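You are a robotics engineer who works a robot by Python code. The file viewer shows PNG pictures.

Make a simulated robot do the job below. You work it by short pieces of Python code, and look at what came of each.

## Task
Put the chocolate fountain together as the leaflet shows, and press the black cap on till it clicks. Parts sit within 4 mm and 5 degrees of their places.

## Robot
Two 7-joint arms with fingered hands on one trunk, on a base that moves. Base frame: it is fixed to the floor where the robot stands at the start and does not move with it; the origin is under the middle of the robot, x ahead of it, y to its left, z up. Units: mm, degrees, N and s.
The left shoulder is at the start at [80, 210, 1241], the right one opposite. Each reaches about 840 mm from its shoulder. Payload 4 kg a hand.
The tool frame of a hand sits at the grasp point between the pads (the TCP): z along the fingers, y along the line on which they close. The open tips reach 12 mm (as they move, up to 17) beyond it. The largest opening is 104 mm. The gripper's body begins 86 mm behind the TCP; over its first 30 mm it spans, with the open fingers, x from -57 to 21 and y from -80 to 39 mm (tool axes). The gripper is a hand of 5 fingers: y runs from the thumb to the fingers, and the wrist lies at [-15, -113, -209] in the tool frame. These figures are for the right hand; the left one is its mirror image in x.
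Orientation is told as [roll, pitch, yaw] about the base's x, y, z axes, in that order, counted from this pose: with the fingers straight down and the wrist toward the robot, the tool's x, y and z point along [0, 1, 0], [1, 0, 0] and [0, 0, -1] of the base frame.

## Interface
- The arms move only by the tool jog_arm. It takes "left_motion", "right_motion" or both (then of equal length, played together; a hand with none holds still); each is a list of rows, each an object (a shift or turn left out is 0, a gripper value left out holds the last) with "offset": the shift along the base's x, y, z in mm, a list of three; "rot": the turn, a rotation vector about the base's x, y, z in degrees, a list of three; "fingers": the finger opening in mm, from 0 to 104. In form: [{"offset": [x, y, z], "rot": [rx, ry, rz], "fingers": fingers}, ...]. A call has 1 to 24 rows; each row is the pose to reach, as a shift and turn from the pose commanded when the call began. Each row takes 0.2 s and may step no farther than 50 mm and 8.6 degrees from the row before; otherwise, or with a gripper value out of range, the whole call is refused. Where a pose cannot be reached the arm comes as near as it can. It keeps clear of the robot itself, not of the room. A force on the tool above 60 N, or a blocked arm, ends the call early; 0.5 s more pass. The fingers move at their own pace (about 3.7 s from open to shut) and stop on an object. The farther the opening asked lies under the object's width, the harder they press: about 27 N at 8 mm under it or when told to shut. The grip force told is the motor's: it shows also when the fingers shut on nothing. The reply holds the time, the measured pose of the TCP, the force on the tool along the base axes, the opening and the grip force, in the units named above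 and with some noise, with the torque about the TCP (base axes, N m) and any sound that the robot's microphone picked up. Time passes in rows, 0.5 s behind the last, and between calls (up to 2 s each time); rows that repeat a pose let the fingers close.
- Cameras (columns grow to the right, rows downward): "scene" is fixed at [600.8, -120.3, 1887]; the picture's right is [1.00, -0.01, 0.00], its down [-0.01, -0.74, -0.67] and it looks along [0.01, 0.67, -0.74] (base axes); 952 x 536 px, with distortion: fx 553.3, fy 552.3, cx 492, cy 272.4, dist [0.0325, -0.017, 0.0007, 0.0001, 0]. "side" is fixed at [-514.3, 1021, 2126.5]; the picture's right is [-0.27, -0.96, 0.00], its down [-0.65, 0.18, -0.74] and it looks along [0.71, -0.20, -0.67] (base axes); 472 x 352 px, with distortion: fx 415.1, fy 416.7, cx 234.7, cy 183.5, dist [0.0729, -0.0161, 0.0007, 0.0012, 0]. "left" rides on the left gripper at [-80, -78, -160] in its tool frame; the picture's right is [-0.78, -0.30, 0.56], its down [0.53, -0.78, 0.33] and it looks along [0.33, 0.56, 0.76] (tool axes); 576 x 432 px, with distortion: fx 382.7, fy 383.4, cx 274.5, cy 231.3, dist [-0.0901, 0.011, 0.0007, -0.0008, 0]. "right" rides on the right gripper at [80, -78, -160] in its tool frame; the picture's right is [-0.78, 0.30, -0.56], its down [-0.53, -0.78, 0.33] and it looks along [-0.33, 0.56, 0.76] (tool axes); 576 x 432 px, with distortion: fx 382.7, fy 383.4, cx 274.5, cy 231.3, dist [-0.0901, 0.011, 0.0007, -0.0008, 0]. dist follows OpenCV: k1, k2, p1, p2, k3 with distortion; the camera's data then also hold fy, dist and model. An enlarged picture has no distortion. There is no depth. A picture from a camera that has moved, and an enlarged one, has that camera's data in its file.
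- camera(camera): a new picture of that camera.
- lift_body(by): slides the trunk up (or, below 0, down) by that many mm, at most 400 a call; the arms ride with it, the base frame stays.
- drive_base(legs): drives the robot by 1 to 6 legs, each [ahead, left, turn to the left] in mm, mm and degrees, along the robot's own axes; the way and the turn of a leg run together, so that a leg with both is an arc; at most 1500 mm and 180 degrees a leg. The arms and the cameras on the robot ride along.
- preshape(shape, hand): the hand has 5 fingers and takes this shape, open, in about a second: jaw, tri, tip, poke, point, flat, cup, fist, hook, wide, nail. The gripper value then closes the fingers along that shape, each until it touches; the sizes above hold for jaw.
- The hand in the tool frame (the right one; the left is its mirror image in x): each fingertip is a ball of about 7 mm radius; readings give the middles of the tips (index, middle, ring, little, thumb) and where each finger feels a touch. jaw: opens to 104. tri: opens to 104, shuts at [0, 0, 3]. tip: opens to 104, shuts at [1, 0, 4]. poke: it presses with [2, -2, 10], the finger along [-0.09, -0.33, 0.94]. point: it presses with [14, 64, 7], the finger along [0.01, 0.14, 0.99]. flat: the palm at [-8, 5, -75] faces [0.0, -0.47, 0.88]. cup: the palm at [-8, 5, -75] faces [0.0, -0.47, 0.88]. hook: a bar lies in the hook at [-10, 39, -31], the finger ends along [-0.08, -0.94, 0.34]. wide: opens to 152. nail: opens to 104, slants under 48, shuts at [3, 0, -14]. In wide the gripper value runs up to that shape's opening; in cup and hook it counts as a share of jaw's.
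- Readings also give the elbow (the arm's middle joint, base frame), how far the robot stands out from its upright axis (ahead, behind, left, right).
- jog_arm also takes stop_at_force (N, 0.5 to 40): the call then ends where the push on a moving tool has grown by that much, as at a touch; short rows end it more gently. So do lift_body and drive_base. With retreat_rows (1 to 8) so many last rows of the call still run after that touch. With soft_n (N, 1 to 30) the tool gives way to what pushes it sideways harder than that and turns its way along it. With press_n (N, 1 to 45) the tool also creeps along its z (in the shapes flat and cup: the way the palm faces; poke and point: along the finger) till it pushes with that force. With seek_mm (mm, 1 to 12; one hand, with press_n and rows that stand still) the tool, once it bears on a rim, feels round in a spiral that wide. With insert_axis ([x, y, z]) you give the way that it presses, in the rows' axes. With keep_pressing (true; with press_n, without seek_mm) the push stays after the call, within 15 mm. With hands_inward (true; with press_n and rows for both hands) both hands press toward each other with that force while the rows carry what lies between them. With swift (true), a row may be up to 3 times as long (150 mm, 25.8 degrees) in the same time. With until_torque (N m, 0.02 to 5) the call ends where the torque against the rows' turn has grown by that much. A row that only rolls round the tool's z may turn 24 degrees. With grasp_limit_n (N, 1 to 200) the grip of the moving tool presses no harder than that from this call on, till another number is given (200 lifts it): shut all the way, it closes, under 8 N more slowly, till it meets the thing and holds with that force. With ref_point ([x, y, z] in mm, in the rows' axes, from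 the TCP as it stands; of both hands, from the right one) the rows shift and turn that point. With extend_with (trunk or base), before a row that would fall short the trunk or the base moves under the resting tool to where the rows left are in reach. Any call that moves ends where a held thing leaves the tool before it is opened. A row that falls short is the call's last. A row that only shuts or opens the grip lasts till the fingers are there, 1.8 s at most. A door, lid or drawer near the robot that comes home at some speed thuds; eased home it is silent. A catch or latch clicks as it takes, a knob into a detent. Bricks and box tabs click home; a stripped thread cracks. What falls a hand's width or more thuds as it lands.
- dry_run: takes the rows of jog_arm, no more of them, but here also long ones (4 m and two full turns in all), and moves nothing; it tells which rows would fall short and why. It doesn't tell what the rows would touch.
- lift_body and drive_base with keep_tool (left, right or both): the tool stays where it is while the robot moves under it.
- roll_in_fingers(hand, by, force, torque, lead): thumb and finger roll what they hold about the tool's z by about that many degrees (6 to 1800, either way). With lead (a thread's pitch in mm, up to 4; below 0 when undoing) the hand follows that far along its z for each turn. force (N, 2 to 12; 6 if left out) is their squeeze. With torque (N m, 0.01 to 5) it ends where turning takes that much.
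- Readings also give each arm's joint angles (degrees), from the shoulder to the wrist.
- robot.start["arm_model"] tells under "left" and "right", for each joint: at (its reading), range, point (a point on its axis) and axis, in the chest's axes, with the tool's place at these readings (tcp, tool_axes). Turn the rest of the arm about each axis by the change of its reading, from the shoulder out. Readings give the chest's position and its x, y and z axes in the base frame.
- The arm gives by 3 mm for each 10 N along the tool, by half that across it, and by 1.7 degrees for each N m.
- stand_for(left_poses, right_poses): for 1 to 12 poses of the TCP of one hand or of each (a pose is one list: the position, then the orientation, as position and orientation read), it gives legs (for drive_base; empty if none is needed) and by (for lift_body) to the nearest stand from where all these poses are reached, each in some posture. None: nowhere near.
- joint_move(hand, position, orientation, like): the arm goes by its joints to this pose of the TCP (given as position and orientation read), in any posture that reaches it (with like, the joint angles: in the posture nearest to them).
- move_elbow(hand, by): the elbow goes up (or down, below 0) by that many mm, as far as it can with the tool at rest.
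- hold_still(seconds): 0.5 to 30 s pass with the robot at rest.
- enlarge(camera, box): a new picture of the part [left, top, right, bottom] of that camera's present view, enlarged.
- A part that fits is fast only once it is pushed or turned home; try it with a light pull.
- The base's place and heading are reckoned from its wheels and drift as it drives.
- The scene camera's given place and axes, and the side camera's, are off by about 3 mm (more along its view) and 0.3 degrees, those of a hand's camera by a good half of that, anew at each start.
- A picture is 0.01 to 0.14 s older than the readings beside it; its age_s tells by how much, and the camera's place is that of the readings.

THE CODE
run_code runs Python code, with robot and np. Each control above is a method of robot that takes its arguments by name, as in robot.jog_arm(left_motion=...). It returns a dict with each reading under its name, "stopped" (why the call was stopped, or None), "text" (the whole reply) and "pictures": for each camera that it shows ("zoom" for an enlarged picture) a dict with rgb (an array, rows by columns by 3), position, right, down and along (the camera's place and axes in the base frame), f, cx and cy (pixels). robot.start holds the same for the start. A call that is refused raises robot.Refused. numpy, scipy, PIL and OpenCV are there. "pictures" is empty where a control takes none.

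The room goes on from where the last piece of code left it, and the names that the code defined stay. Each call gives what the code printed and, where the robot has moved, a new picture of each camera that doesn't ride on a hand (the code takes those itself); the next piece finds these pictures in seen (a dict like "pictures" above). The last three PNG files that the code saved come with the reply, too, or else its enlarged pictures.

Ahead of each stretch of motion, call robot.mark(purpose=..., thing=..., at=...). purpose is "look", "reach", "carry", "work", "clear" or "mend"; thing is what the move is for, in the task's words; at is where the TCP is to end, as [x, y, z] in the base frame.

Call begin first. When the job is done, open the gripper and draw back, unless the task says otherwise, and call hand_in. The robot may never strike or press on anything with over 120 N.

Request:
begin()

```text
The code runs in /workdir/runs/start0.
time: 0.0
left_position: [383.9, 414.9, 1201.5]
left_orientation: [-0.1, 0.1, 0.0]
left_wrist_force: [-0.4, 0.1, -1.7]
left_torque: [-0.01, -0.05, -0.03]
left_finger_gap: 103.6
left_grip_force: 0.0
left_shape: jaw
left_fingertips: [[-5.9, 58.2, 3.1], [10.5, 58.9, 4.4], [28.1, 59.8, 0.3], [43.4, 57.1, -18.7], [-0.5, -58.5, 1.8]]
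left_joint angles: [76.3, 75.2, -29.4, 104.8, 74.6, -115.4, 9.2]
left_elbow: [137.1, 491.7, 1146.7]
right_position: [492.6, 29.9, 1210.7]
right_orientation: [0.0, 0.0, 0.0]
right_wrist_force: [0.2, -1.0, 0.0]
right_torque: [0.03, -0.01, -0.01]
right_finger_gap: 103.8
right_grip_force: 0.1
right_shape: jaw
right_fingertips: [[6.4, 58.3, 2.6], [-11.4, 59.5, 4.6], [-27.5, 58.1, 0.3], [-42.5, 56.6, -18.9], [0.1, -59.1, 1.9]]
right_joint angles: [-52.3, 75.7, 20.6, 85.8, -49.5, -115.4, 1.5]
right_elbow: [248.7, 20.1, 1149.2]
trunk travel left (down, up): [-616.0, 224.0]
robot x, y, heading: [-1.2, -0.8, -0.2]
stands out: [569.0, 270.0, 555.0, 298.0]
chest position: [2.9, 0.6, 1240.8]
chest axes: [[1.0, 0.0, -0.0022], [0.0, 1.0, -0.002], [0.0022, 0.002, 1.0]]
at 0 s; pictures: scene, side
```

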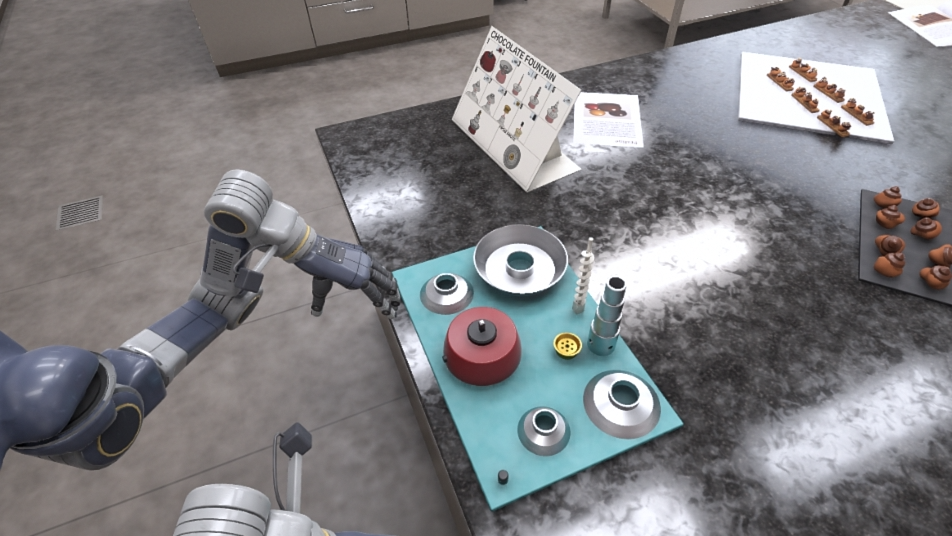

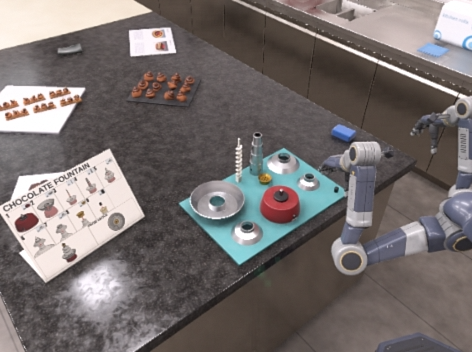

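```python
from PIL import Image
import json
def save(p,name):
    Image.fromarray(p['rgb']).save(name)
r=robot.enlarge(camera='scene',box=[440,15,600,195]); save(r['pictures']['zoom'],'a.png')
print(r['pictures']['zoom']['rgb'].shape, {k:v for k,v in r['pictures']['zoom'].items() if k!='rgb'})
r=robot.enlarge(camera='side',box=[0,140,155,290]); save(r['pictures']['zoom'],'b.png')
r=robot.enlarge(camera='scene',box=[380,210,700,520]); save(r['pictures']['zoom'],'c.png')
print(robot.start.keys()); print(robot.start['arm_model'])
```

```text
(537, 952, 3) {'position': array([ 600.8, -120.3, 1887. ]), 'right': array([ 1.    , -0.0081,  0.    ]), 'down': array([-0.006 , -0.7441, -0.668 ]), 'along': array([ 0.0054,  0.668 , -0.7441]), 'f': 1658.0, 'cx': 392.3, 'cy': 768.6, 'age_s': 0.066}
dict_keys(['stopped', 'text', 'time', 'left_position', 'left_orientation', 'left_wrist_force', 'left_torque', 'left_finger_gap', 'left_grip_force', 'left_shape', 'left_fingertips', 'left_joint angles', 'left_elbow', 'right_position', 'right_orientation', 'right_wrist_force', 'right_torque', 'right_finger_gap', 'right_grip_force', 'right_shape', 'right_fingertips', 'right_joint angles', 'right_elbow', 'trunk travel left (down, up)', 'robot x, y, heading', 'stands out', 'chest position', 'chest axes', 'pictures', 'arm_model'])
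{'left': {'at': [76.31, 75.25, -29.44, 104.81, 74.61, -115.36, 9.18], 'range': [[-107.0, 107.0], [-66.0, 124.0], [-147.0, 147.0], [2.0, 147.0], [-164.0, 164.0], [-115.0, 115.0], [-172.0, 172.0]], 'point': [[77.2, 207.4, 70.7], [77.3, 207.6, 0.7], [98.0, 292.2, -22.0], [135.6, 487.6, -91.9], [171.8, 454.9, -6.9], [264.1, 425.1, 172.6], [306.4, 425.3, 116.9]], 'axis': [[-0.0022, -0.002, 1.0], [0.9716, -0.2367, 0.0016], [-0.2294, -0.94, 0.2524], [0.8175, -0.3268, -0.4742], [-0.4521, 0.1461, -0.8799], [-0.1271, -0.987, -0.0985], [-0.6042, -0.0017, 0.7968]], 'slides': [False, False, False, False, False, False, False], 'tcp': [378.2, 410.6, -36.3], 'tool_axes': [[0.0, 1.0, 0.0022], [1.0, 0.0, 0.003], [0.003, 0.0022, -1.0]]}, 'right': {'at': [-52.33, 75.72, 20.62, 85.81, -49.53, -115.4, 1.49], 'range': [[-107.0, 107.0], [-66.0, 124.0], [-147.0, 147.0], [2.0, 147.0], [-164.0, 164.0], [-115.0, 115.0], [-172.0, 172.0]], 'point': [[77.2, -212.6, 69.9], [77.3, -212.4, -0.1], [130.7, -143.3, -22.1], [246.8, 18.5, -91.4], [279.7, 5.3, 0.0], [373.6, 9.7, 181.0], [415.9, 9.8, 125.3]], 'axis': [[0.0022, 0.002, -1.0], [0.7916, -0.6111, 0.0005], [0.5927, 0.7676, -0.2438], [0.6885, -0.64, -0.3411], [0.4601, 0.0218, 0.8876], [0.0204, -0.9997, 0.014], [0.6045, 0.0012, -0.7966]], 'slides': [False, False, False, False, False, False, False], 'tcp': [487.8, 25.1, -27.8], 'tool_axes': [[0.0003, 1.0, 0.0017], [1.0, -0.0003, 0.0033], [0.0033, 0.0017, -1.0]]}}
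at 0 s; pictures: a.png, b.png, c.png
```

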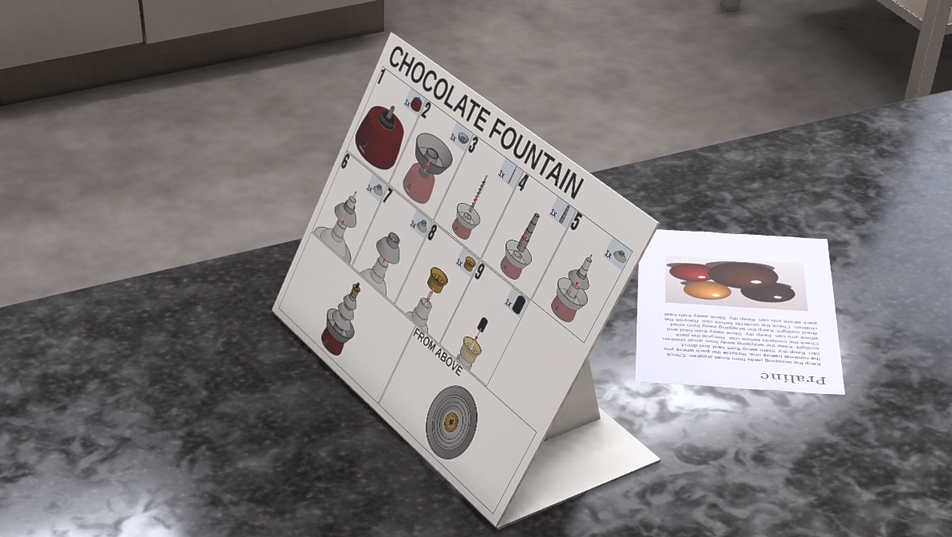

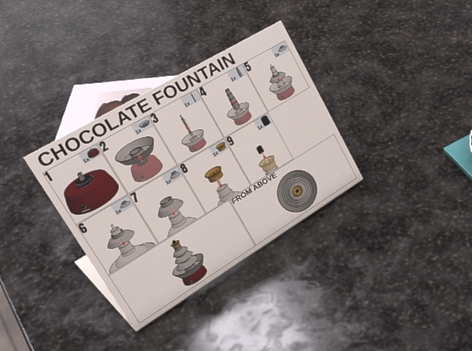

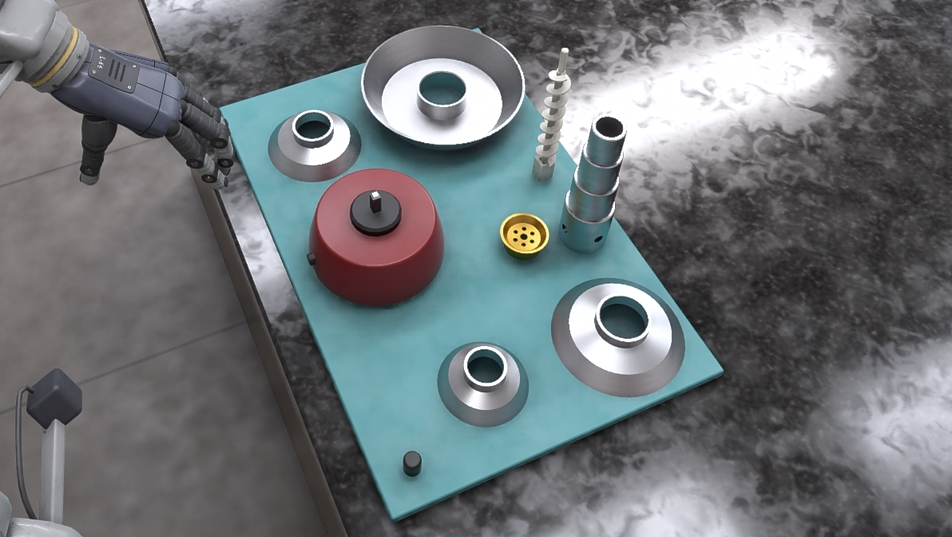

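```python
import cv2
def Z(cam,box):
    return robot.enlarge(camera=cam,box=box)['pictures']['zoom']
def ray(p,u,v):
    if 'dist' in p and p['dist'] is not None:
        K=np.array([[p['f'],0,p['cx']],[0,p.get('fy',p['f']),p['cy']],[0,0,1]])
        x,y=cv2.undistortPoints(np.array([[[u,v]]],float),K,np.array(p['dist'],float))[0,0]
    else:
        x=(u-p['cx'])/p['f']; y=(v-p['cy'])/p.get('fy',p['f'])
    d=x*np.array(p['right'])+y*np.array(p['down'])+np.array(p['along'])
    return np.array(p['position'],float), d/np.linalg.norm(d)
def proj(p,P):
    P=np.atleast_2d(np.array(P,float))-p['position']
    c=np.stack([P@p['right'],P@p['down'],P@p['along']],1)
    if 'dist' in p and p['dist'] is not None:
        K=np.array([[p['f'],0,p['cx']],[0,p.get('fy',p['f']),p['cy']],[0,0,1]])
        return cv2.projectPoints(c,np.zeros(3),np.zeros(3),K,np.array(p['dist'],float))[0][:,0]
    return np.stack([p['cx']+p['f']*c[:,0]/c[:,2],p['cy']+p.get('fy',p['f'])*c[:,1]/c[:,2]],1)
def tri(*rays):
    A=np.zeros((3,3));b=np.zeros(3)
    for o,d in rays:
        M=np.eye(3)-np.outer(d,d);A+=M;b+=M@o
    P=np.linalg.solve(A,b)
    return P,[float(np.linalg.norm(np.cross(P-o,d))) for o,d in rays]
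def onz(p,u,v,z):
    o,d=ray(p,u,v); return o+d*(z-o[2])/d[2]
za=Z('scene',[440,15,600,195]); zb=Z('side',[0,140,155,290])
cs=[tri(ray(za,*a),ray(zb,*b)) for a,b in [((391,33),(23,157)),((658,221),(281,21)),((498,526),(363,179)),((273,311),(136,331))]]
print(cs)
C=np.array([c[0] for c in cs])
W,H=1500,1100
uu,vv=np.meshgrid(np.linspace(0,1,W),np.linspace(0,1,H))
P=(C[0]*((1-uu)*(1-vv))[...,None]+C[1]*(uu*(1-vv))[...,None]+C[2]*(uu*vv)[...,None]+C[3]*((1-uu)*vv)[...,None]).reshape(-1,3)
out=np.zeros((H,W,3),np.uint8)
for box in [[440,20,598,109],[440,65,598,154],[440,110,598,199]]:
    z=Z('scene',box); q=proj(z,P).reshape(H,W,2).astype(np.float32)
    im=cv2.remap(z['rgb'],q[...,0],q[...,1],cv2.INTER_CUBIC)
    m=(q[...,0]>2)&(q[...,0]<949)&(q[...,1]>2)&(q[...,1]<533)
    out[m]=im[m]
Image.fromarray(out).save('a.png')
out=np.zeros((H,W,3),np.uint8)
for x in [0,40,75]:
  for y in [145,190,230]:
    z=Z('side',[x,y,x+78,y+58]); q=proj(z,P).reshape(H,W,2).astype(np.float32)
    im=cv2.remap(z['rgb'],q[...,0],q[...,1],cv2.INTER_CUBIC)
    m=(q[...,0]>2)&(q[...,0]<469)&(q[...,1]>2)&(q[...,1]<348)
    out[m]=im[m]
Image.fromarray(out).save('b.png')
print({k:v for k,v in robot.start['pictures']['scene'].items() if k!='rgb'})
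```

```text
[(array([ 612.29636488, 1501.9839721 , 1158.70228972]), [0.6395087815365081, 0.6395087815362759]), (array([ 831.60947816, 1141.3801483 , 1161.10841689]), [2.124446842210658, 2.1244468422103955]), (array([ 705.43923021, 1062.99330063,  898.15875249]), [3.6247428250961677, 3.624742825095897]), (array([ 484.54363894, 1423.14686846,  896.09095713]), [2.5423361625551393, 2.542336162554685])]
{'position': array([ 600.8, -120.3, 1887. ]), 'right': array([ 1.    , -0.0081,  0.    ]), 'down': array([-0.006 , -0.7441, -0.668 ]), 'along': array([ 0.0054,  0.668 , -0.7441]), 'f': 553.3, 'cx': 492.0, 'cy': 272.4, 'fy': 552.3, 'dist': array([ 0.0325, -0.017 ,  0.0007,  0.0001,  0.    ]), 'model': 'radial', 'age_s': 0.066}
at 0 s; pictures: a.png, b.png
```

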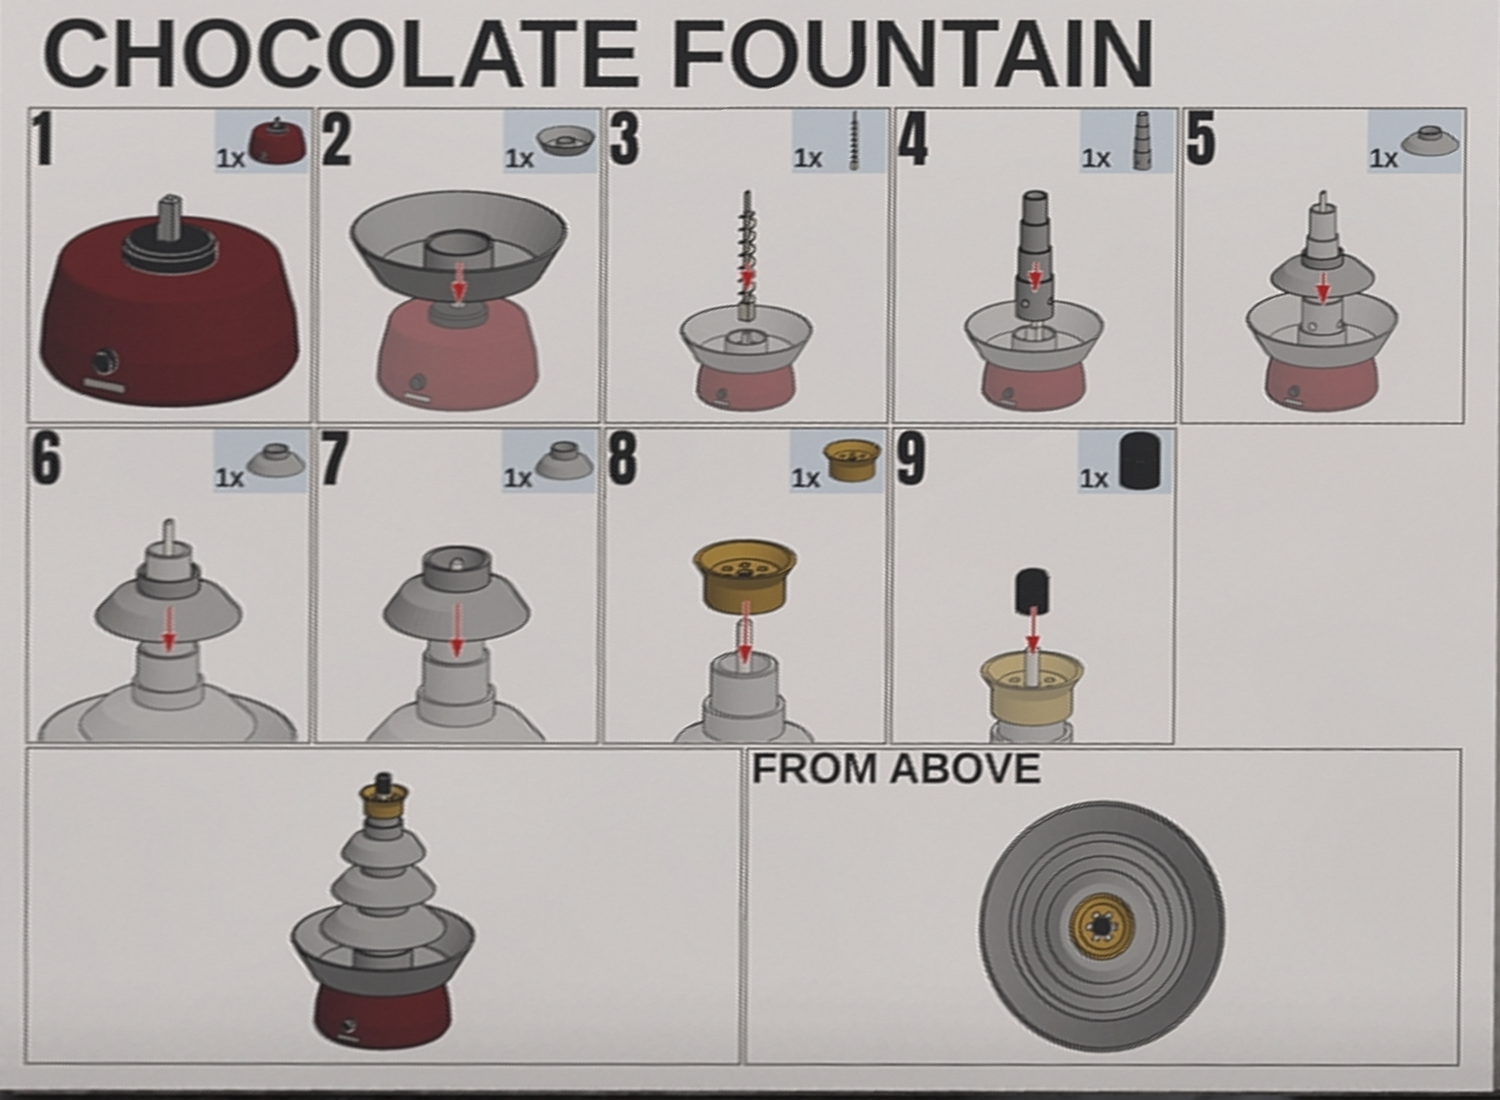

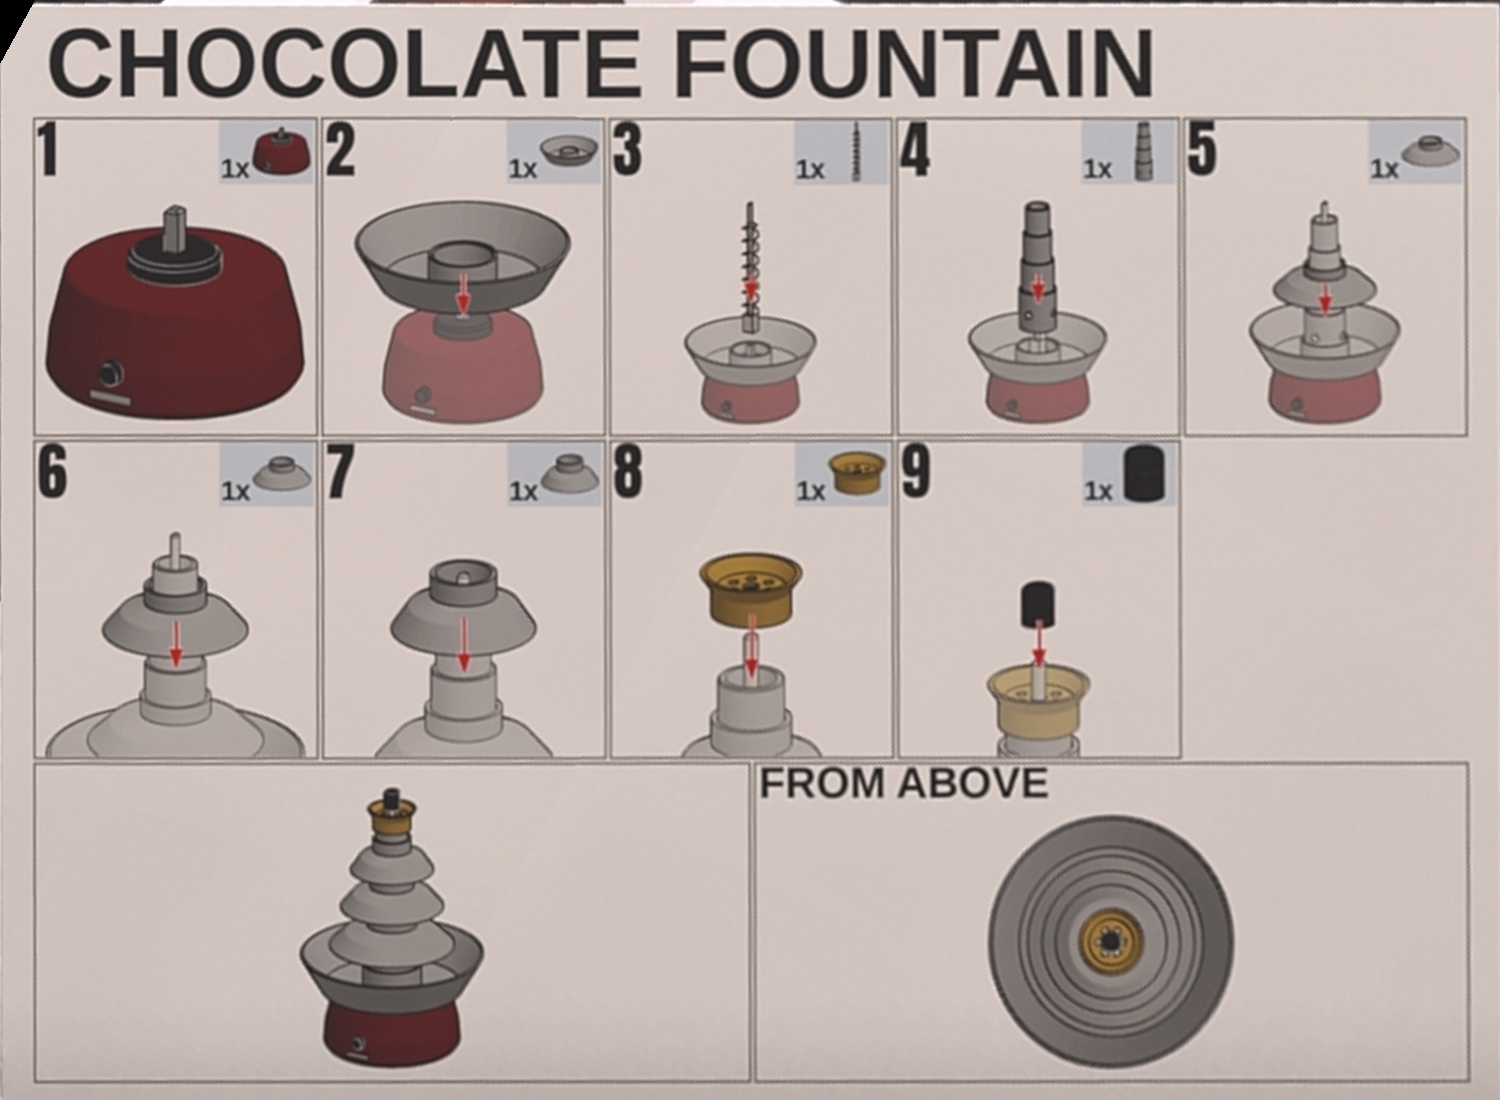

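```python
s1=Z('scene',[405,290,563,379+10]); save(s1,'a.png')
s2=Z('scene',[520,230,680,365]); save(s2,'b.png')
d1=Z('side',[175,125,355,270]); Image.fromarray(d1['rgb']).resize((1416,1056),Image.BICUBIC).save('c.png')
print(s1['f'],s2['f'],d1['f'])
```

```text
3000.2 2197.7 1011.5
at 0 s; pictures: a.png, b.png, c.png
```

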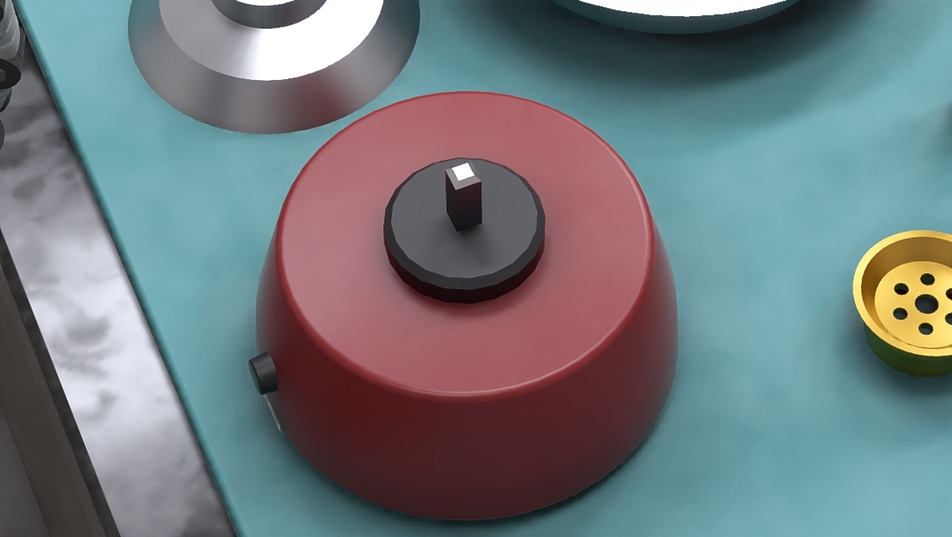

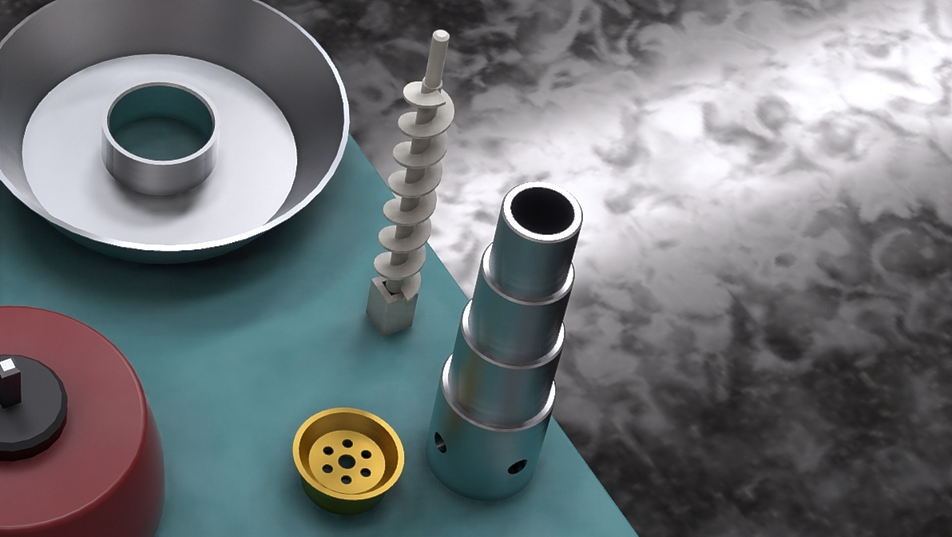

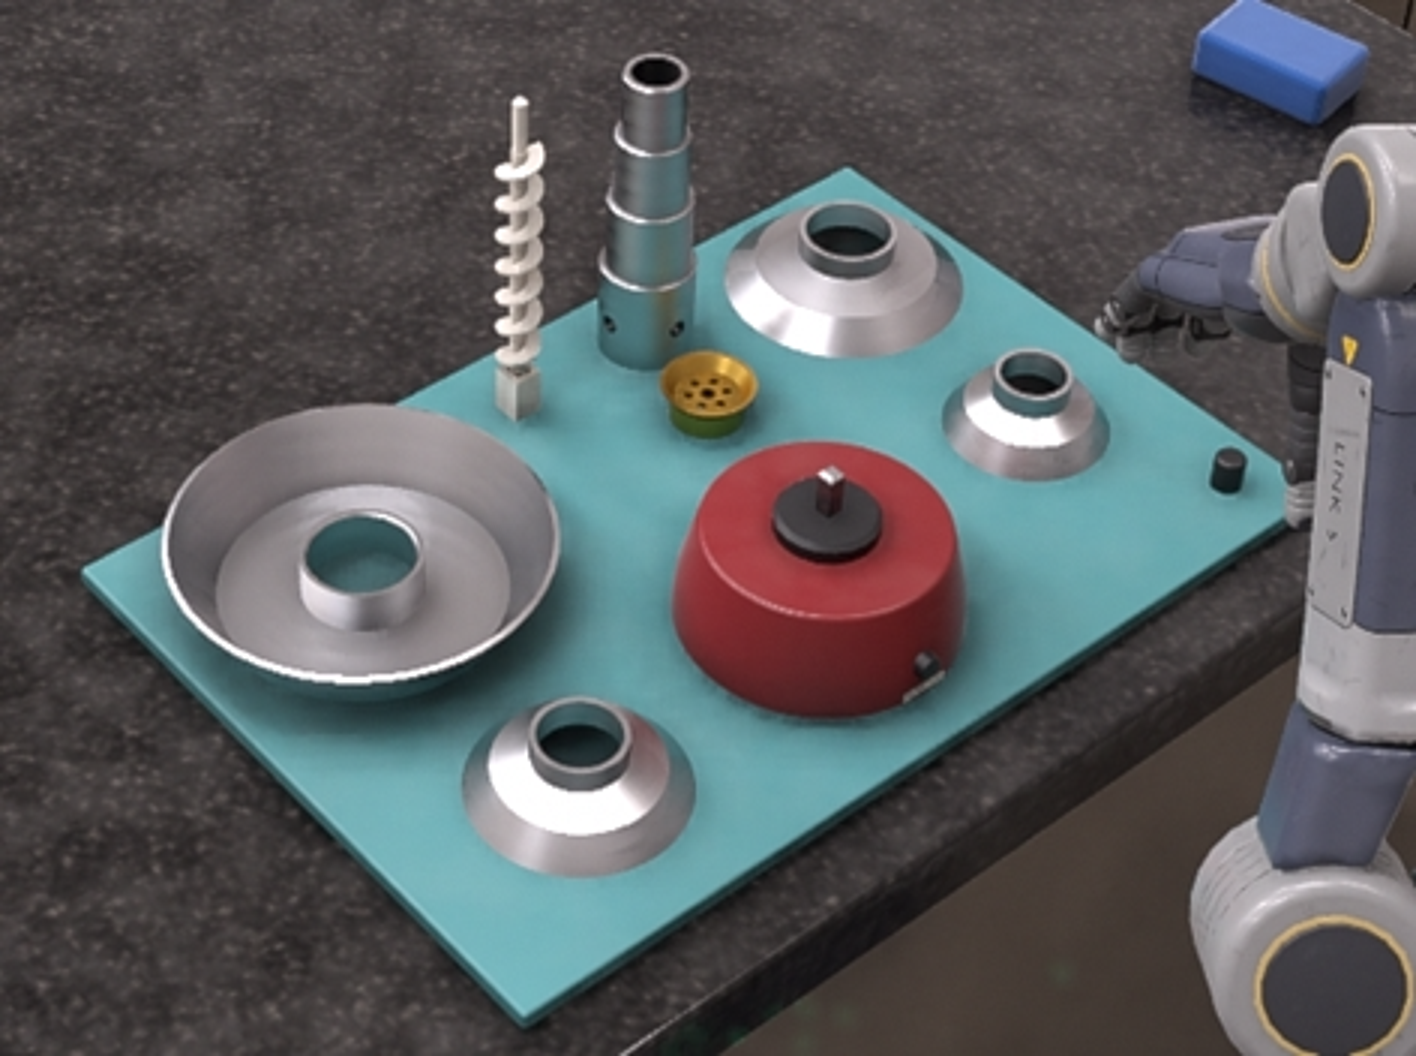

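```python
L0=robot.camera(camera='left')['pictures']['left']; R0=robot.camera(camera='right')['pictures']['right']
save(L0,'a.png'); save(R0,'b.png')
print({k:v for k,v in L0.items() if k!='rgb'})
```

```text
{'position': array([ 305.4,  335.9, 1362.6]), 'right': array([-0.2966, -0.7773, -0.5549]), 'down': array([-0.7783,  0.5334, -0.3312]), 'along': array([ 0.5534,  0.3337, -0.7631]), 'f': 382.7, 'cx': 274.5, 'cy': 231.3, 'fy': 383.4, 'dist': array([-0.0901,  0.011 ,  0.0007, -0.0008,  0.    ]), 'model': 'radial', 'age_s': 0.048}
at 0 s; pictures: a.png, b.png
```

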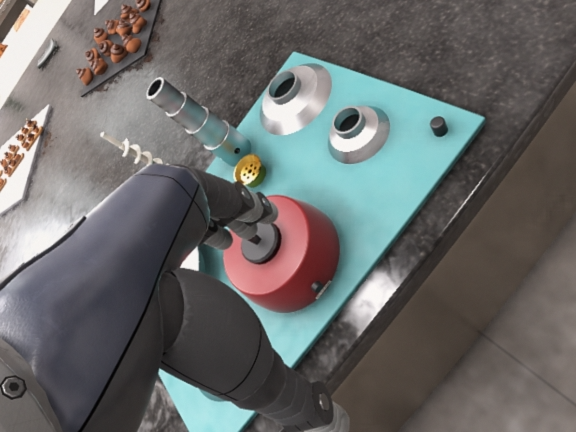

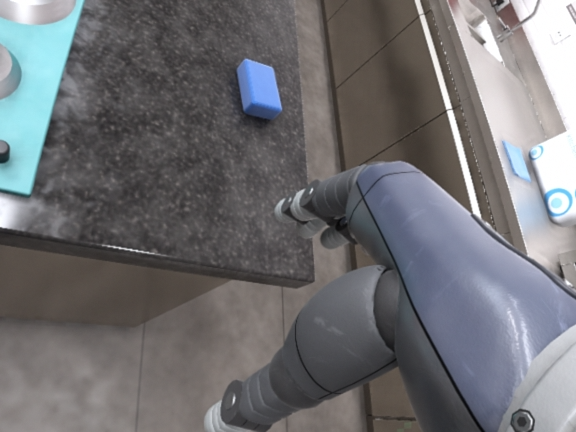

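```python
zc=Z('scene',[380,210,700,520])
def D(u,v): return ray(d1,(u+.5)/3-.5,(v+.5)/3-.5)
pts={'shaft':((375,194),(830,472),None),'bowlhub':((441,88),(362,552),None),'augtop':((565,50),(520,100),(103,135)),'towtop':((609,126),(656,71),(155,88)),
'crownhole':((523.5,236.5),(708,394),(249,171)),'L':((623,318),(847,228),(282,84)),'M':((313,124),(580,734),None),'S':((485,366),(1033,373),(347,119)),'cap':((412,458),(1229,457),(437,122)),
'mat1':((222,106),(525,1017),None),'mat2':((479,29),(83,570),None),'mat3':((723,371),(847,167),(294,52)),'mat4':((392,518),None,(486,118))}
for k,(a,b,c) in pts.items():
    rs=[ray(zc,*a)]
    if b: rs.append(D(*b))
    if c: rs.append(ray(L0,*c))
    P,e=tri(*rs); print(k,P.round(1),np.round(e,1))
l1=Z('left',[130,50,400,250]); Image.fromarray(l1['rgb']).resize((1152,864),Image.BICUBIC).save('a.png')
s3=Z('scene',[480,360,680,500]); save(s3,'b.png')
s4=Z('scene',[410,220,590,320]); save(s4,'c.png')
```

```text
shaft [ 583.9  528.3 1018.3] [2.4 2.4]
bowlhub [671.4 766.7 937.8] [1.8 1.8]
augtop [ 797.2  640.4 1132.2] [2.4 2.  3.1]
towtop [ 835.7  548.  1108.2] [3.1 1.6 3.1]
crownhole [760.4 533.1 923.8] [3.4 2.2 1.3]
L [856.2 408.8 948.1] [2.5 1.  3. ]
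M [501.2 692.7 948.3] [3.8 3.8]
S [699.4 352.  948.3] [3.9 1.1 3. ]
cap [619.6 261.1 929.7] [4.9 1.4 3.6]
mat1 [368.6 762.3 904.7] [6.1 6.1]
mat2 [734.6 916.7 904. ] [2.7 2.7]
mat3 [965.6 365.2 906.6] [3.5 1.3 3.6]
mat4 [598.9 210.3 906.9] [5.1 5.1]
at 0 s; pictures: a.png, b.png, c.png
```

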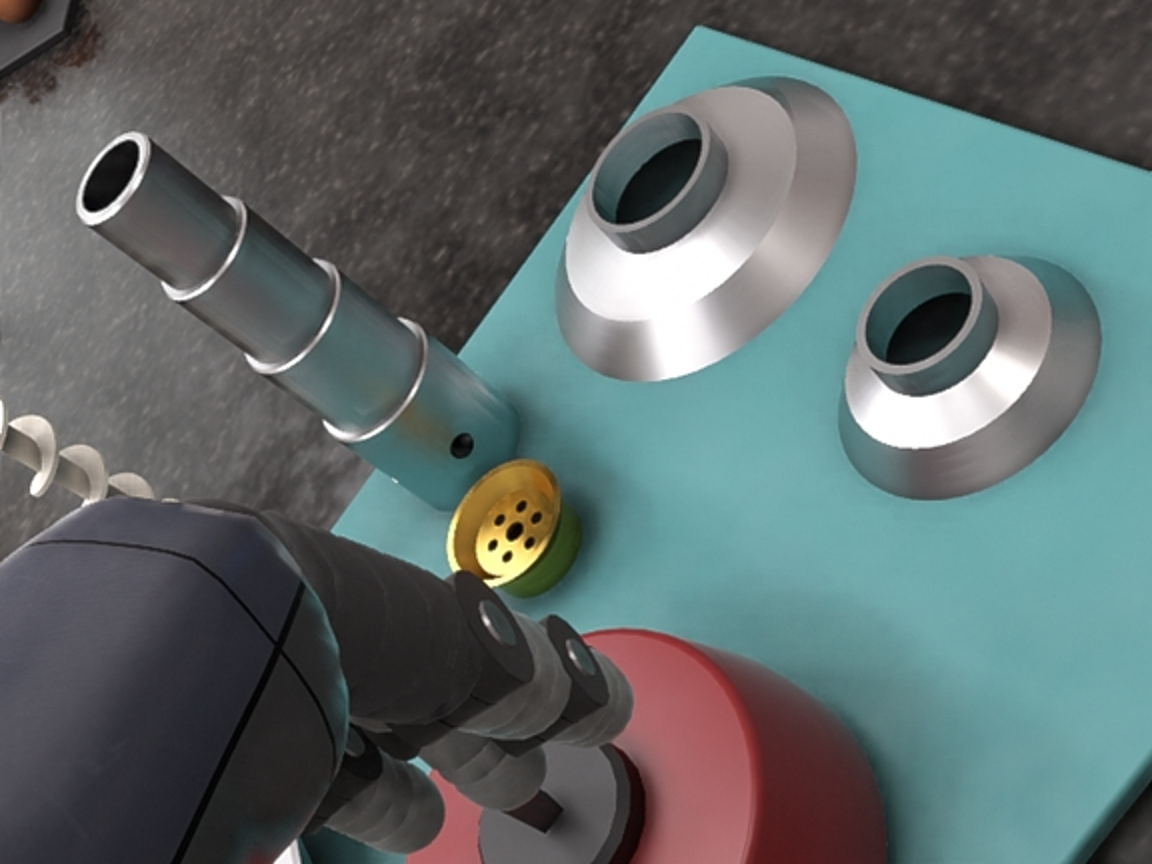

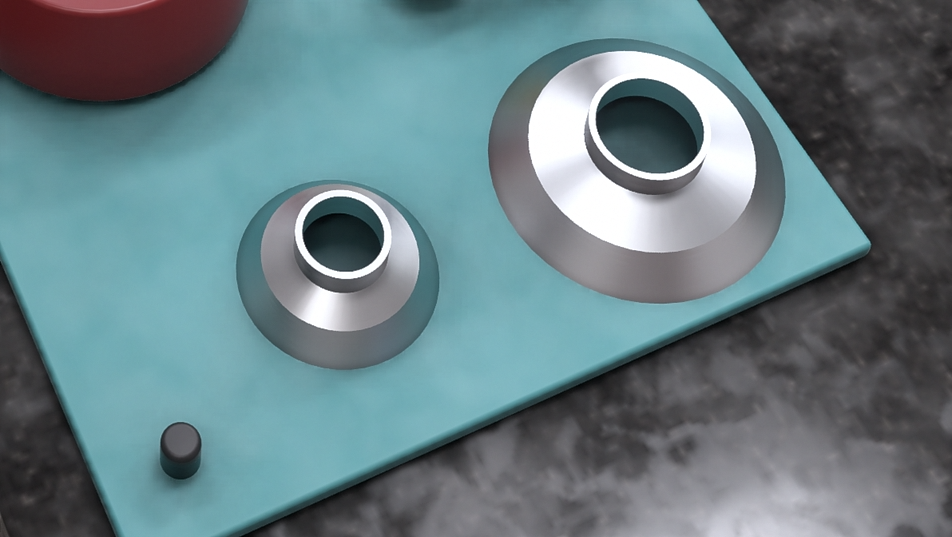

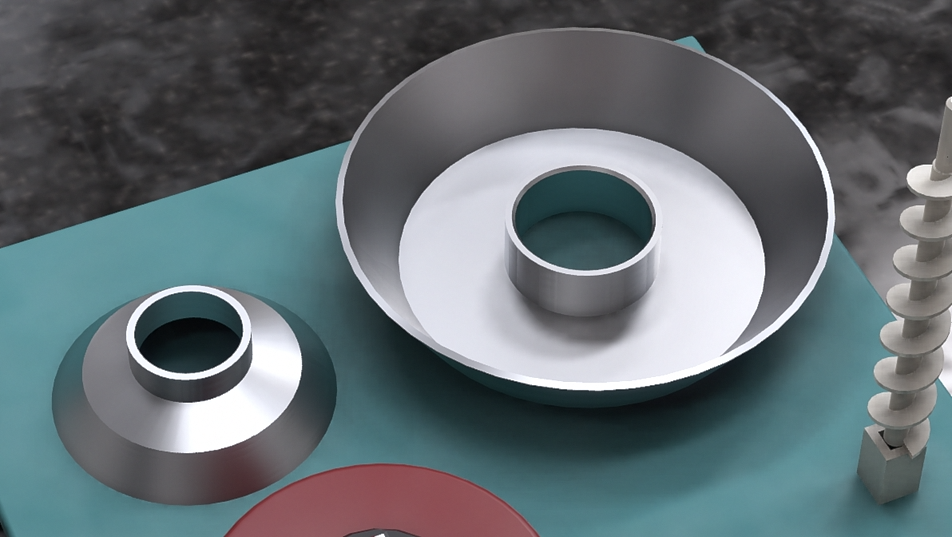

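```python
from scipy.optimize import least_squares
from scipy.ndimage import map_coordinates, gaussian_filter
from scipy.spatial.transform import Rotation as Rot
def circ(c,r,t,n=(0,0,1)):
    n=np.array(n,float);n/=np.linalg.norm(n);a=np.array([1,0,0.])-n*n[0];a/=np.linalg.norm(a);b=np.cross(n,a)
    return np.array(c)+r*(np.cos(t)[:,None]*a+np.sin(t)[:,None]*b)
def fitc(p,uv,z):
    P=np.array([onz(p,u,v,z) for u,v in uv])[:,:2]
    f=least_squares(lambda q:np.linalg.norm(P-q[:2],axis=1)-q[2],[*P.mean(0),20],loss='soft_l1',f_scale=.2)
    return f.x,np.std(f.fun)
def edges(p,c,r,a0=0,a1=360,w=3,n=90,nrm=(0,0,1),thr=2.0,sign=0):
    t=np.radians(np.linspace(a0,a1,n,endpoint=False))
    q=proj(p,circ(c,r,t,nrm)); q2=proj(p,circ(c,r,t+1e-3,nrm)); T=q2-q; N=np.stack([-T[:,1],T[:,0]],1); N/=np.linalg.norm(N,axis=1)[:,None]
    if np.mean(np.sum(N*(q-proj(p,c)),1))<0: N=-N
    im=gaussian_filter(p['rgb'].astype(float),(.6,.6,0)); s=np.arange(-w-.5,w+.51,.125); out=[]
    for a,nn in zip(q,N):
        xy=a+s[:,None]*nn
        if xy.min()<1 or xy[:,0].max()>im.shape[1]-2 or xy[:,1].max()>im.shape[0]-2: continue
        v=np.stack([map_coordinates(im[...,k],[xy[:,1],xy[:,0]],order=1) for k in range(3)],1)
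        dv=v[8:]-v[:-8]; g=np.linalg.norm(dv,axis=1)
        if sign: g=g*(np.sign(dv.sum(1))==sign)
        i=g.argmax()
        if g[i]>thr and 0<i<len(g)-1:
            lo,hi=max(0,i-6),min(len(g),i+7); ww=np.maximum(g[lo:hi]-.6*g[i],0)
            out.append(a+nn*np.sum(ww*s[4:-4][lo:hi])/ww.sum())
    return np.array(out)
def fitzr(p,uv,xy,z0):
    f=least_squares(lambda q:[np.linalg.norm(onz(p,u,v,q[0])[:2]-xy)-q[1] for u,v in uv],[z0,20],loss='soft_l1',f_scale=.2)
    return f.x,np.std(f.fun)
ZM=905.
G={}
def part(name,p,bot,arc,others):
    q,e=fitc(p,bot,ZM)
    for _ in range(2):
        E=edges(p,[q[0],q[1],ZM],q[2],*arc); q,e=fitc(p,E,ZM)
    print(name,'bottom',q.round(1),round(e,2)); G[name]={'xy':q[:2],'c':{'bot':(0,q[2])}}
    for k,(uv,arc) in others.items():
        h,e=fitzr(p,uv,q[:2],ZM+30)
        for _ in range(2):
            E=edges(p,[q[0],q[1],h[0]],h[1],*arc,w=2); h,e=fitzr(p,E,q[:2],h[0])
        print('   ',k,'h %.1f r %.1f e %.2f'%(h[0]-ZM,h[1],e)); G[name]['c'][k]=(h[0]-ZM,h[1])
F=(0,360);Nn=(180,360)
part('L',s3,[(489,150),(610,38),(786,190),(660,303)],F,{'mid':([(528,135),(625,51),(756,165),(660,252)],F),'to':([(588,120),(640,72),(711,133),(655,180)],F),'ti':([(596,120),(640,78),(704,133),(655,174)],F),'cb':([(586,145),(655,194),(700,172)],(200,340))})
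part('S',s3,[(236,268),(330,180),(439,280),(343,369)],(130,410),{'mid':([(261,253),(419,260),(343,330)],(150,390)),'to':([(295,233),(340,189),(391,236),(345,279)],F),'ti':([(302,233),(340,196),(384,236),(345,271)],F),'cb':([(298,262),(345,292),(385,268)],(200,340))})
part('M',s4,[(52,400),(190,504),(337,385)],(150,390),{'mid':([(82,372),(190,452),(302,362)],(160,380)),'to':([(126,334),(190,285),(252,330),(188,379)],F),'ti':([(134,334),(190,291),(244,330),(188,373)],F),'cb':([(135,378),(188,402),(245,375)],(200,340))})
part('bowl',s4,[(470,381),(590,407),(700,380)],(230,305),{'ro':([(336,200),(580,27),(834,210),(590,390)],F),'ri':([(343,200),(580,31),(828,210),(590,383)],F),'floor':([(399,262),(580,128),(765,268)],(-20,200)),'ho':([(505,218),(582,164),(662,220),(584,276)],F),'hi':([(513,218),(582,168),(655,220),(584,270)],F),'hb':([(512,283),(584,315),(652,285)],(200,340))})
part('base',s1,[(290,445),(470,520),(640,445)],(215,325),{'top':([(279,240),(465,92),(655,240),(465,396)],F),'boss':([(384,225),(465,289),(546,225),(465,157)],F),'bosstop':([(391,220),(465,278),(538,220)],(180,360)),'bossb':([(392,265),(465,303),(537,265)],(200,340))})
part('tower',s2,[(430,465),(485,498),(530,475)],(190,310),{'s1':([(441,380),(500,427),(555,392)],(170,330)),'s2':([(462,322),(515,367),(565,335)],(170,330)),'s3':([(481,264),(530,305),(574,275)],(170,330)),'to':([(503,207),(540,182),(582,215),(545,241)],F),'ti':([(511,207),(540,188),(574,215),(545,234)],F)})
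part('crown',s2,[(310,498),(348,513),(383,498)],(215,305),{'ro':([(293,452),(347,408),(404,457),(350,500)],F),'ri':([(299,452),(347,412),(398,457),(350,495)],F),'hole':([(339,461),(347,454),(355,461),(347,468)],F)})
part('cap',s3,[(163,468),(180,479),(198,468)],(200,340),{'top':([(161,440),(181,422),(201,440)],(0,180))})
```

```text
L bottom [859.2 415.   75.1] 0.08
    mid h 17.1 r 56.8 e 0.09
    to h 40.0 r 30.1 e 0.13
    ti h 40.0 r 26.6 e 0.06
    cb h 24.9 r 30.0 e 0.09
S bottom [702.6 357.8  50. ] 0.06
    mid h 17.1 r 38.6 e 0.06
    to h 40.0 r 23.1 e 0.07
    ti h 40.1 r 19.6 e 0.06
    cb h 25.1 r 23.1 e 0.05
M bottom [503.  697.2  62. ] 0.06
    mid h 17.0 r 47.3 e 0.06
numpy/_core/_methods.py:222: RuntimeWarning: Degrees of freedom <= 0 for slice
  ret = _var(a, axis=axis, dtype=dtype, out=out, ddof=ddof,
numpy/_core/_methods.py:180: RuntimeWarning: invalid value encountered in divide
  arrmean = um.true_divide(arrmean, div, out=arrmean,
numpy/_core/_methods.py:214: RuntimeWarning: invalid value encountered in scalar divide
  ret = ret.dtype.type(ret / rcount)
    to h 982.0 r 20.0 e nan
    ti h 40.2 r 23.1 e 0.06
    cb h 25.1 r 26.5 e 0.08
bowl bottom [674.7 771.9  84.9] 0.08
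    ro h 42.4 r 110.2 e 0.11
    ri h 43.5 r 107.1 e 0.15
    floor h 3.5 r 82.7 e 0.10
    ho h 28.6 r 33.8 e 0.39
    hi h 30.4 r 32.0 e 0.33
    hb h 3.4 r 35.0 e 0.14
base bottom [586.  536.5  82.3] 0.27
    top h 64.5 r 69.7 e 0.29
    boss h 74.0 r 30.1 e 0.26
    bosstop h 77.2 r 27.1 e 0.26
    bossb h 65.1 r 30.1 e 0.23
tower bottom [838.6 553.2  29.8] 0.31
    s1 h 64.3 r 28.8 e 0.10
    s2 h 112.5 r 25.3 e 0.23
    s3 h 80.4 r 67.4 e 0.55
    to h 200.3 r 18.2 e 0.27
    ti h 200.3 r 14.8 e 0.22
crown bottom [763.6 538.6  23.4] 0.09
    ro h 23.5 r 29.2 e 0.07
    ri h 23.5 r 26.0 e 0.22
    hole h 15.5 r 4.5 e 0.07
cap bottom [623.1 265.5   9.5] 0.04
    top h 20.0 r 9.3 e 0.05
at 0 s; pictures: none, as the robot has not moved
```

```python
def adj(p,x):
    R=Rot.from_rotvec(np.radians(x[3:6])).as_matrix(); q=dict(p)
    q['position']=np.array(p['position'])+x[:3]
    for k in('right','down','along'): q[k]=R@np.array(p[k])
    return q
def rays(p,uv):
    uv=np.atleast_2d(np.array(uv,float))
    if p.get('dist') is not None:
        K=np.array([[p['f'],0,p['cx']],[0,p.get('fy',p['f']),p['cy']],[0,0,1]])
        xy=cv2.undistortPoints(uv[:,None],K,np.array(p['dist'],float))[:,0]
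    else: xy=(uv-[p['cx'],p['cy']])/p['f']
    return xy[:,:1]*p['right']+xy[:,1:]*p['down']+p['along']
TT=np.linspace(0,2*np.pi,721)
def cres(p,uv,c,r,n=(0,0,1)):
    q=proj(p,circ(c,r,TT,n)); d=np.linalg.norm(uv[:,None]-q[None,:-1],axis=2); i=d.argmin(1)
    T=q[i+1]-q[(i-1)%720]; T/=np.linalg.norm(T,axis=1)[:,None]; w=uv-q[i]
    return T[:,0]*w[:,1]-T[:,1]*w[:,0]
FULL={'scene':robot.start['pictures']['scene'],'side':robot.start['pictures']['side']}
XS=np.zeros(6)
def ZP(cam,P,mag=6):
    p=FULL[cam] if cam=='scene' else adj(FULL[cam],XS)
    u,v=proj(p,P)[0]; H,W=p['rgb'].shape[:2]; w,h=W/mag/2,H/mag/2
    u=np.clip(u,w,W-w); v=np.clip(v,h,H-h)
    z=Z(cam,[float(u-w),float(v-h),float(u+w),float(v+h)])
    return z if cam=='scene' else adj(z,XS)
def over(p,cs=(),pts=(),k=1,segs=()):
    im=cv2.resize(p['rgb'],None,fx=k,fy=k,interpolation=cv2.INTER_CUBIC).copy()
    for c in cs:
        for u,v in proj(p,circ(c[0],c[1],np.linspace(0,2*np.pi,48,endpoint=False),*(c[2:3]))):
            cv2.circle(im,(int(round(((u+.5)*k-.5)*16)),int(round(((v+.5)*k-.5)*16))),14,(0,255,0),-1,cv2.LINE_AA,4)
    for P in pts:
        u,v=proj(p,P)[0]; cv2.drawMarker(im,(int(round((u+.5)*k-.5)),int(round((v+.5)*k-.5))),(255,0,255),cv2.MARKER_CROSS,9,1)
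    for a,b in segs:
        q=(((proj(p,[a,b])+.5)*k-.5)*16).round().astype(int); cv2.line(im,tuple(map(int,q[0])),tuple(map(int,q[1])),(0,255,0),1,cv2.LINE_AA,4)
    return im
def sv(im,n): Image.fromarray(im).save(n)
known={'bowlhub':[674.7,771.9,935],'L':[859.2,415,945],'M':[503,697.2,945],'S':[702.6,357.8,945],'crownhole':[763.6,538.6,920.5],'towtop':[838.6,553.2,1105]}
f=least_squares(lambda x:np.r_[np.concatenate([proj(adj(d1,x),P)[0]-((np.array(pts[k][1])+.5)/3-.5) for k,P in known.items()]),x[:3]/5,x[3:]/.5],np.zeros(6)); XS=f.x; print(XS,f.fun.round(1))
obs=[]
for nm,cl in {'L':[(0,75.1),(40,26.6),(17.1,56.8)],'M':[(0,62),(40.1,23.1),(17,47.3)],'S':[(0,50),(40.1,19.6)],'bowl':[(3.5,82.7)],'crown':[(23.5,29.2),(15.5,4.5)]}.items():
    z=ZP('side',[*G[nm]['xy'],925]); 
    for h,r_ in cl:
        c=[*G[nm]['xy'],ZM+h]; arc=(60,260) if h<18 and nm in 'LMS' else ((-100,80) if nm=='bowl' else (0,360))
        obs.append((z,edges(z,c,r_,*arc,w=2.5,n=50),c,r_,nm))
f=least_squares(lambda x:np.r_[np.concatenate([cres(adj(z,x),E,c,r_) for z,E,c,r_,_ in obs]),(XS+x)[:3]/5,(XS+x)[3:]/.5],np.zeros(6),loss='soft_l1',f_scale=.3)
for z,E,c,r_,nm in obs: print(nm,r_,len(E),np.median(abs(cres(adj(z,f.x),E,c,r_))).round(2))
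XS=XS+f.x; print(XS)
zb_=ZP('side',[586,533,970]); sv(over(zb_,k=2),'a.png')
sv(Z('scene',[270,210,430,330])['rgb'],'b.png')
sv(over(Z('side',[394,90,472,160]),k=2),'c.png')
```

```text
[ 3.16198974  0.20126659 -1.10307188  0.29710988 -0.02702345  0.01637639] [ 0.2 -0.4  0.4  0.5 -0.1 -0.5 -0.  -0.2 -0.3 -0.3 -0.3  0.9  0.6  0.
 -0.2  0.6 -0.1  0. ]
L 75.1 50 0.14
L 26.6 50 0.07
L 56.8 47 0.12
M 62 50 0.08
M 23.1 50 0.15
M 47.3 50 0.1
S 50 50 0.22
S 19.6 50 0.12
bowl 82.7 50 0.56
crown 29.2 46 0.64
crown 4.5 50 0.63
[ 6.82807515  4.61143828 -6.50001798  0.0946792  -0.05268983 -0.04692553]
at 0 s; pictures: a.png, b.png, c.png
```

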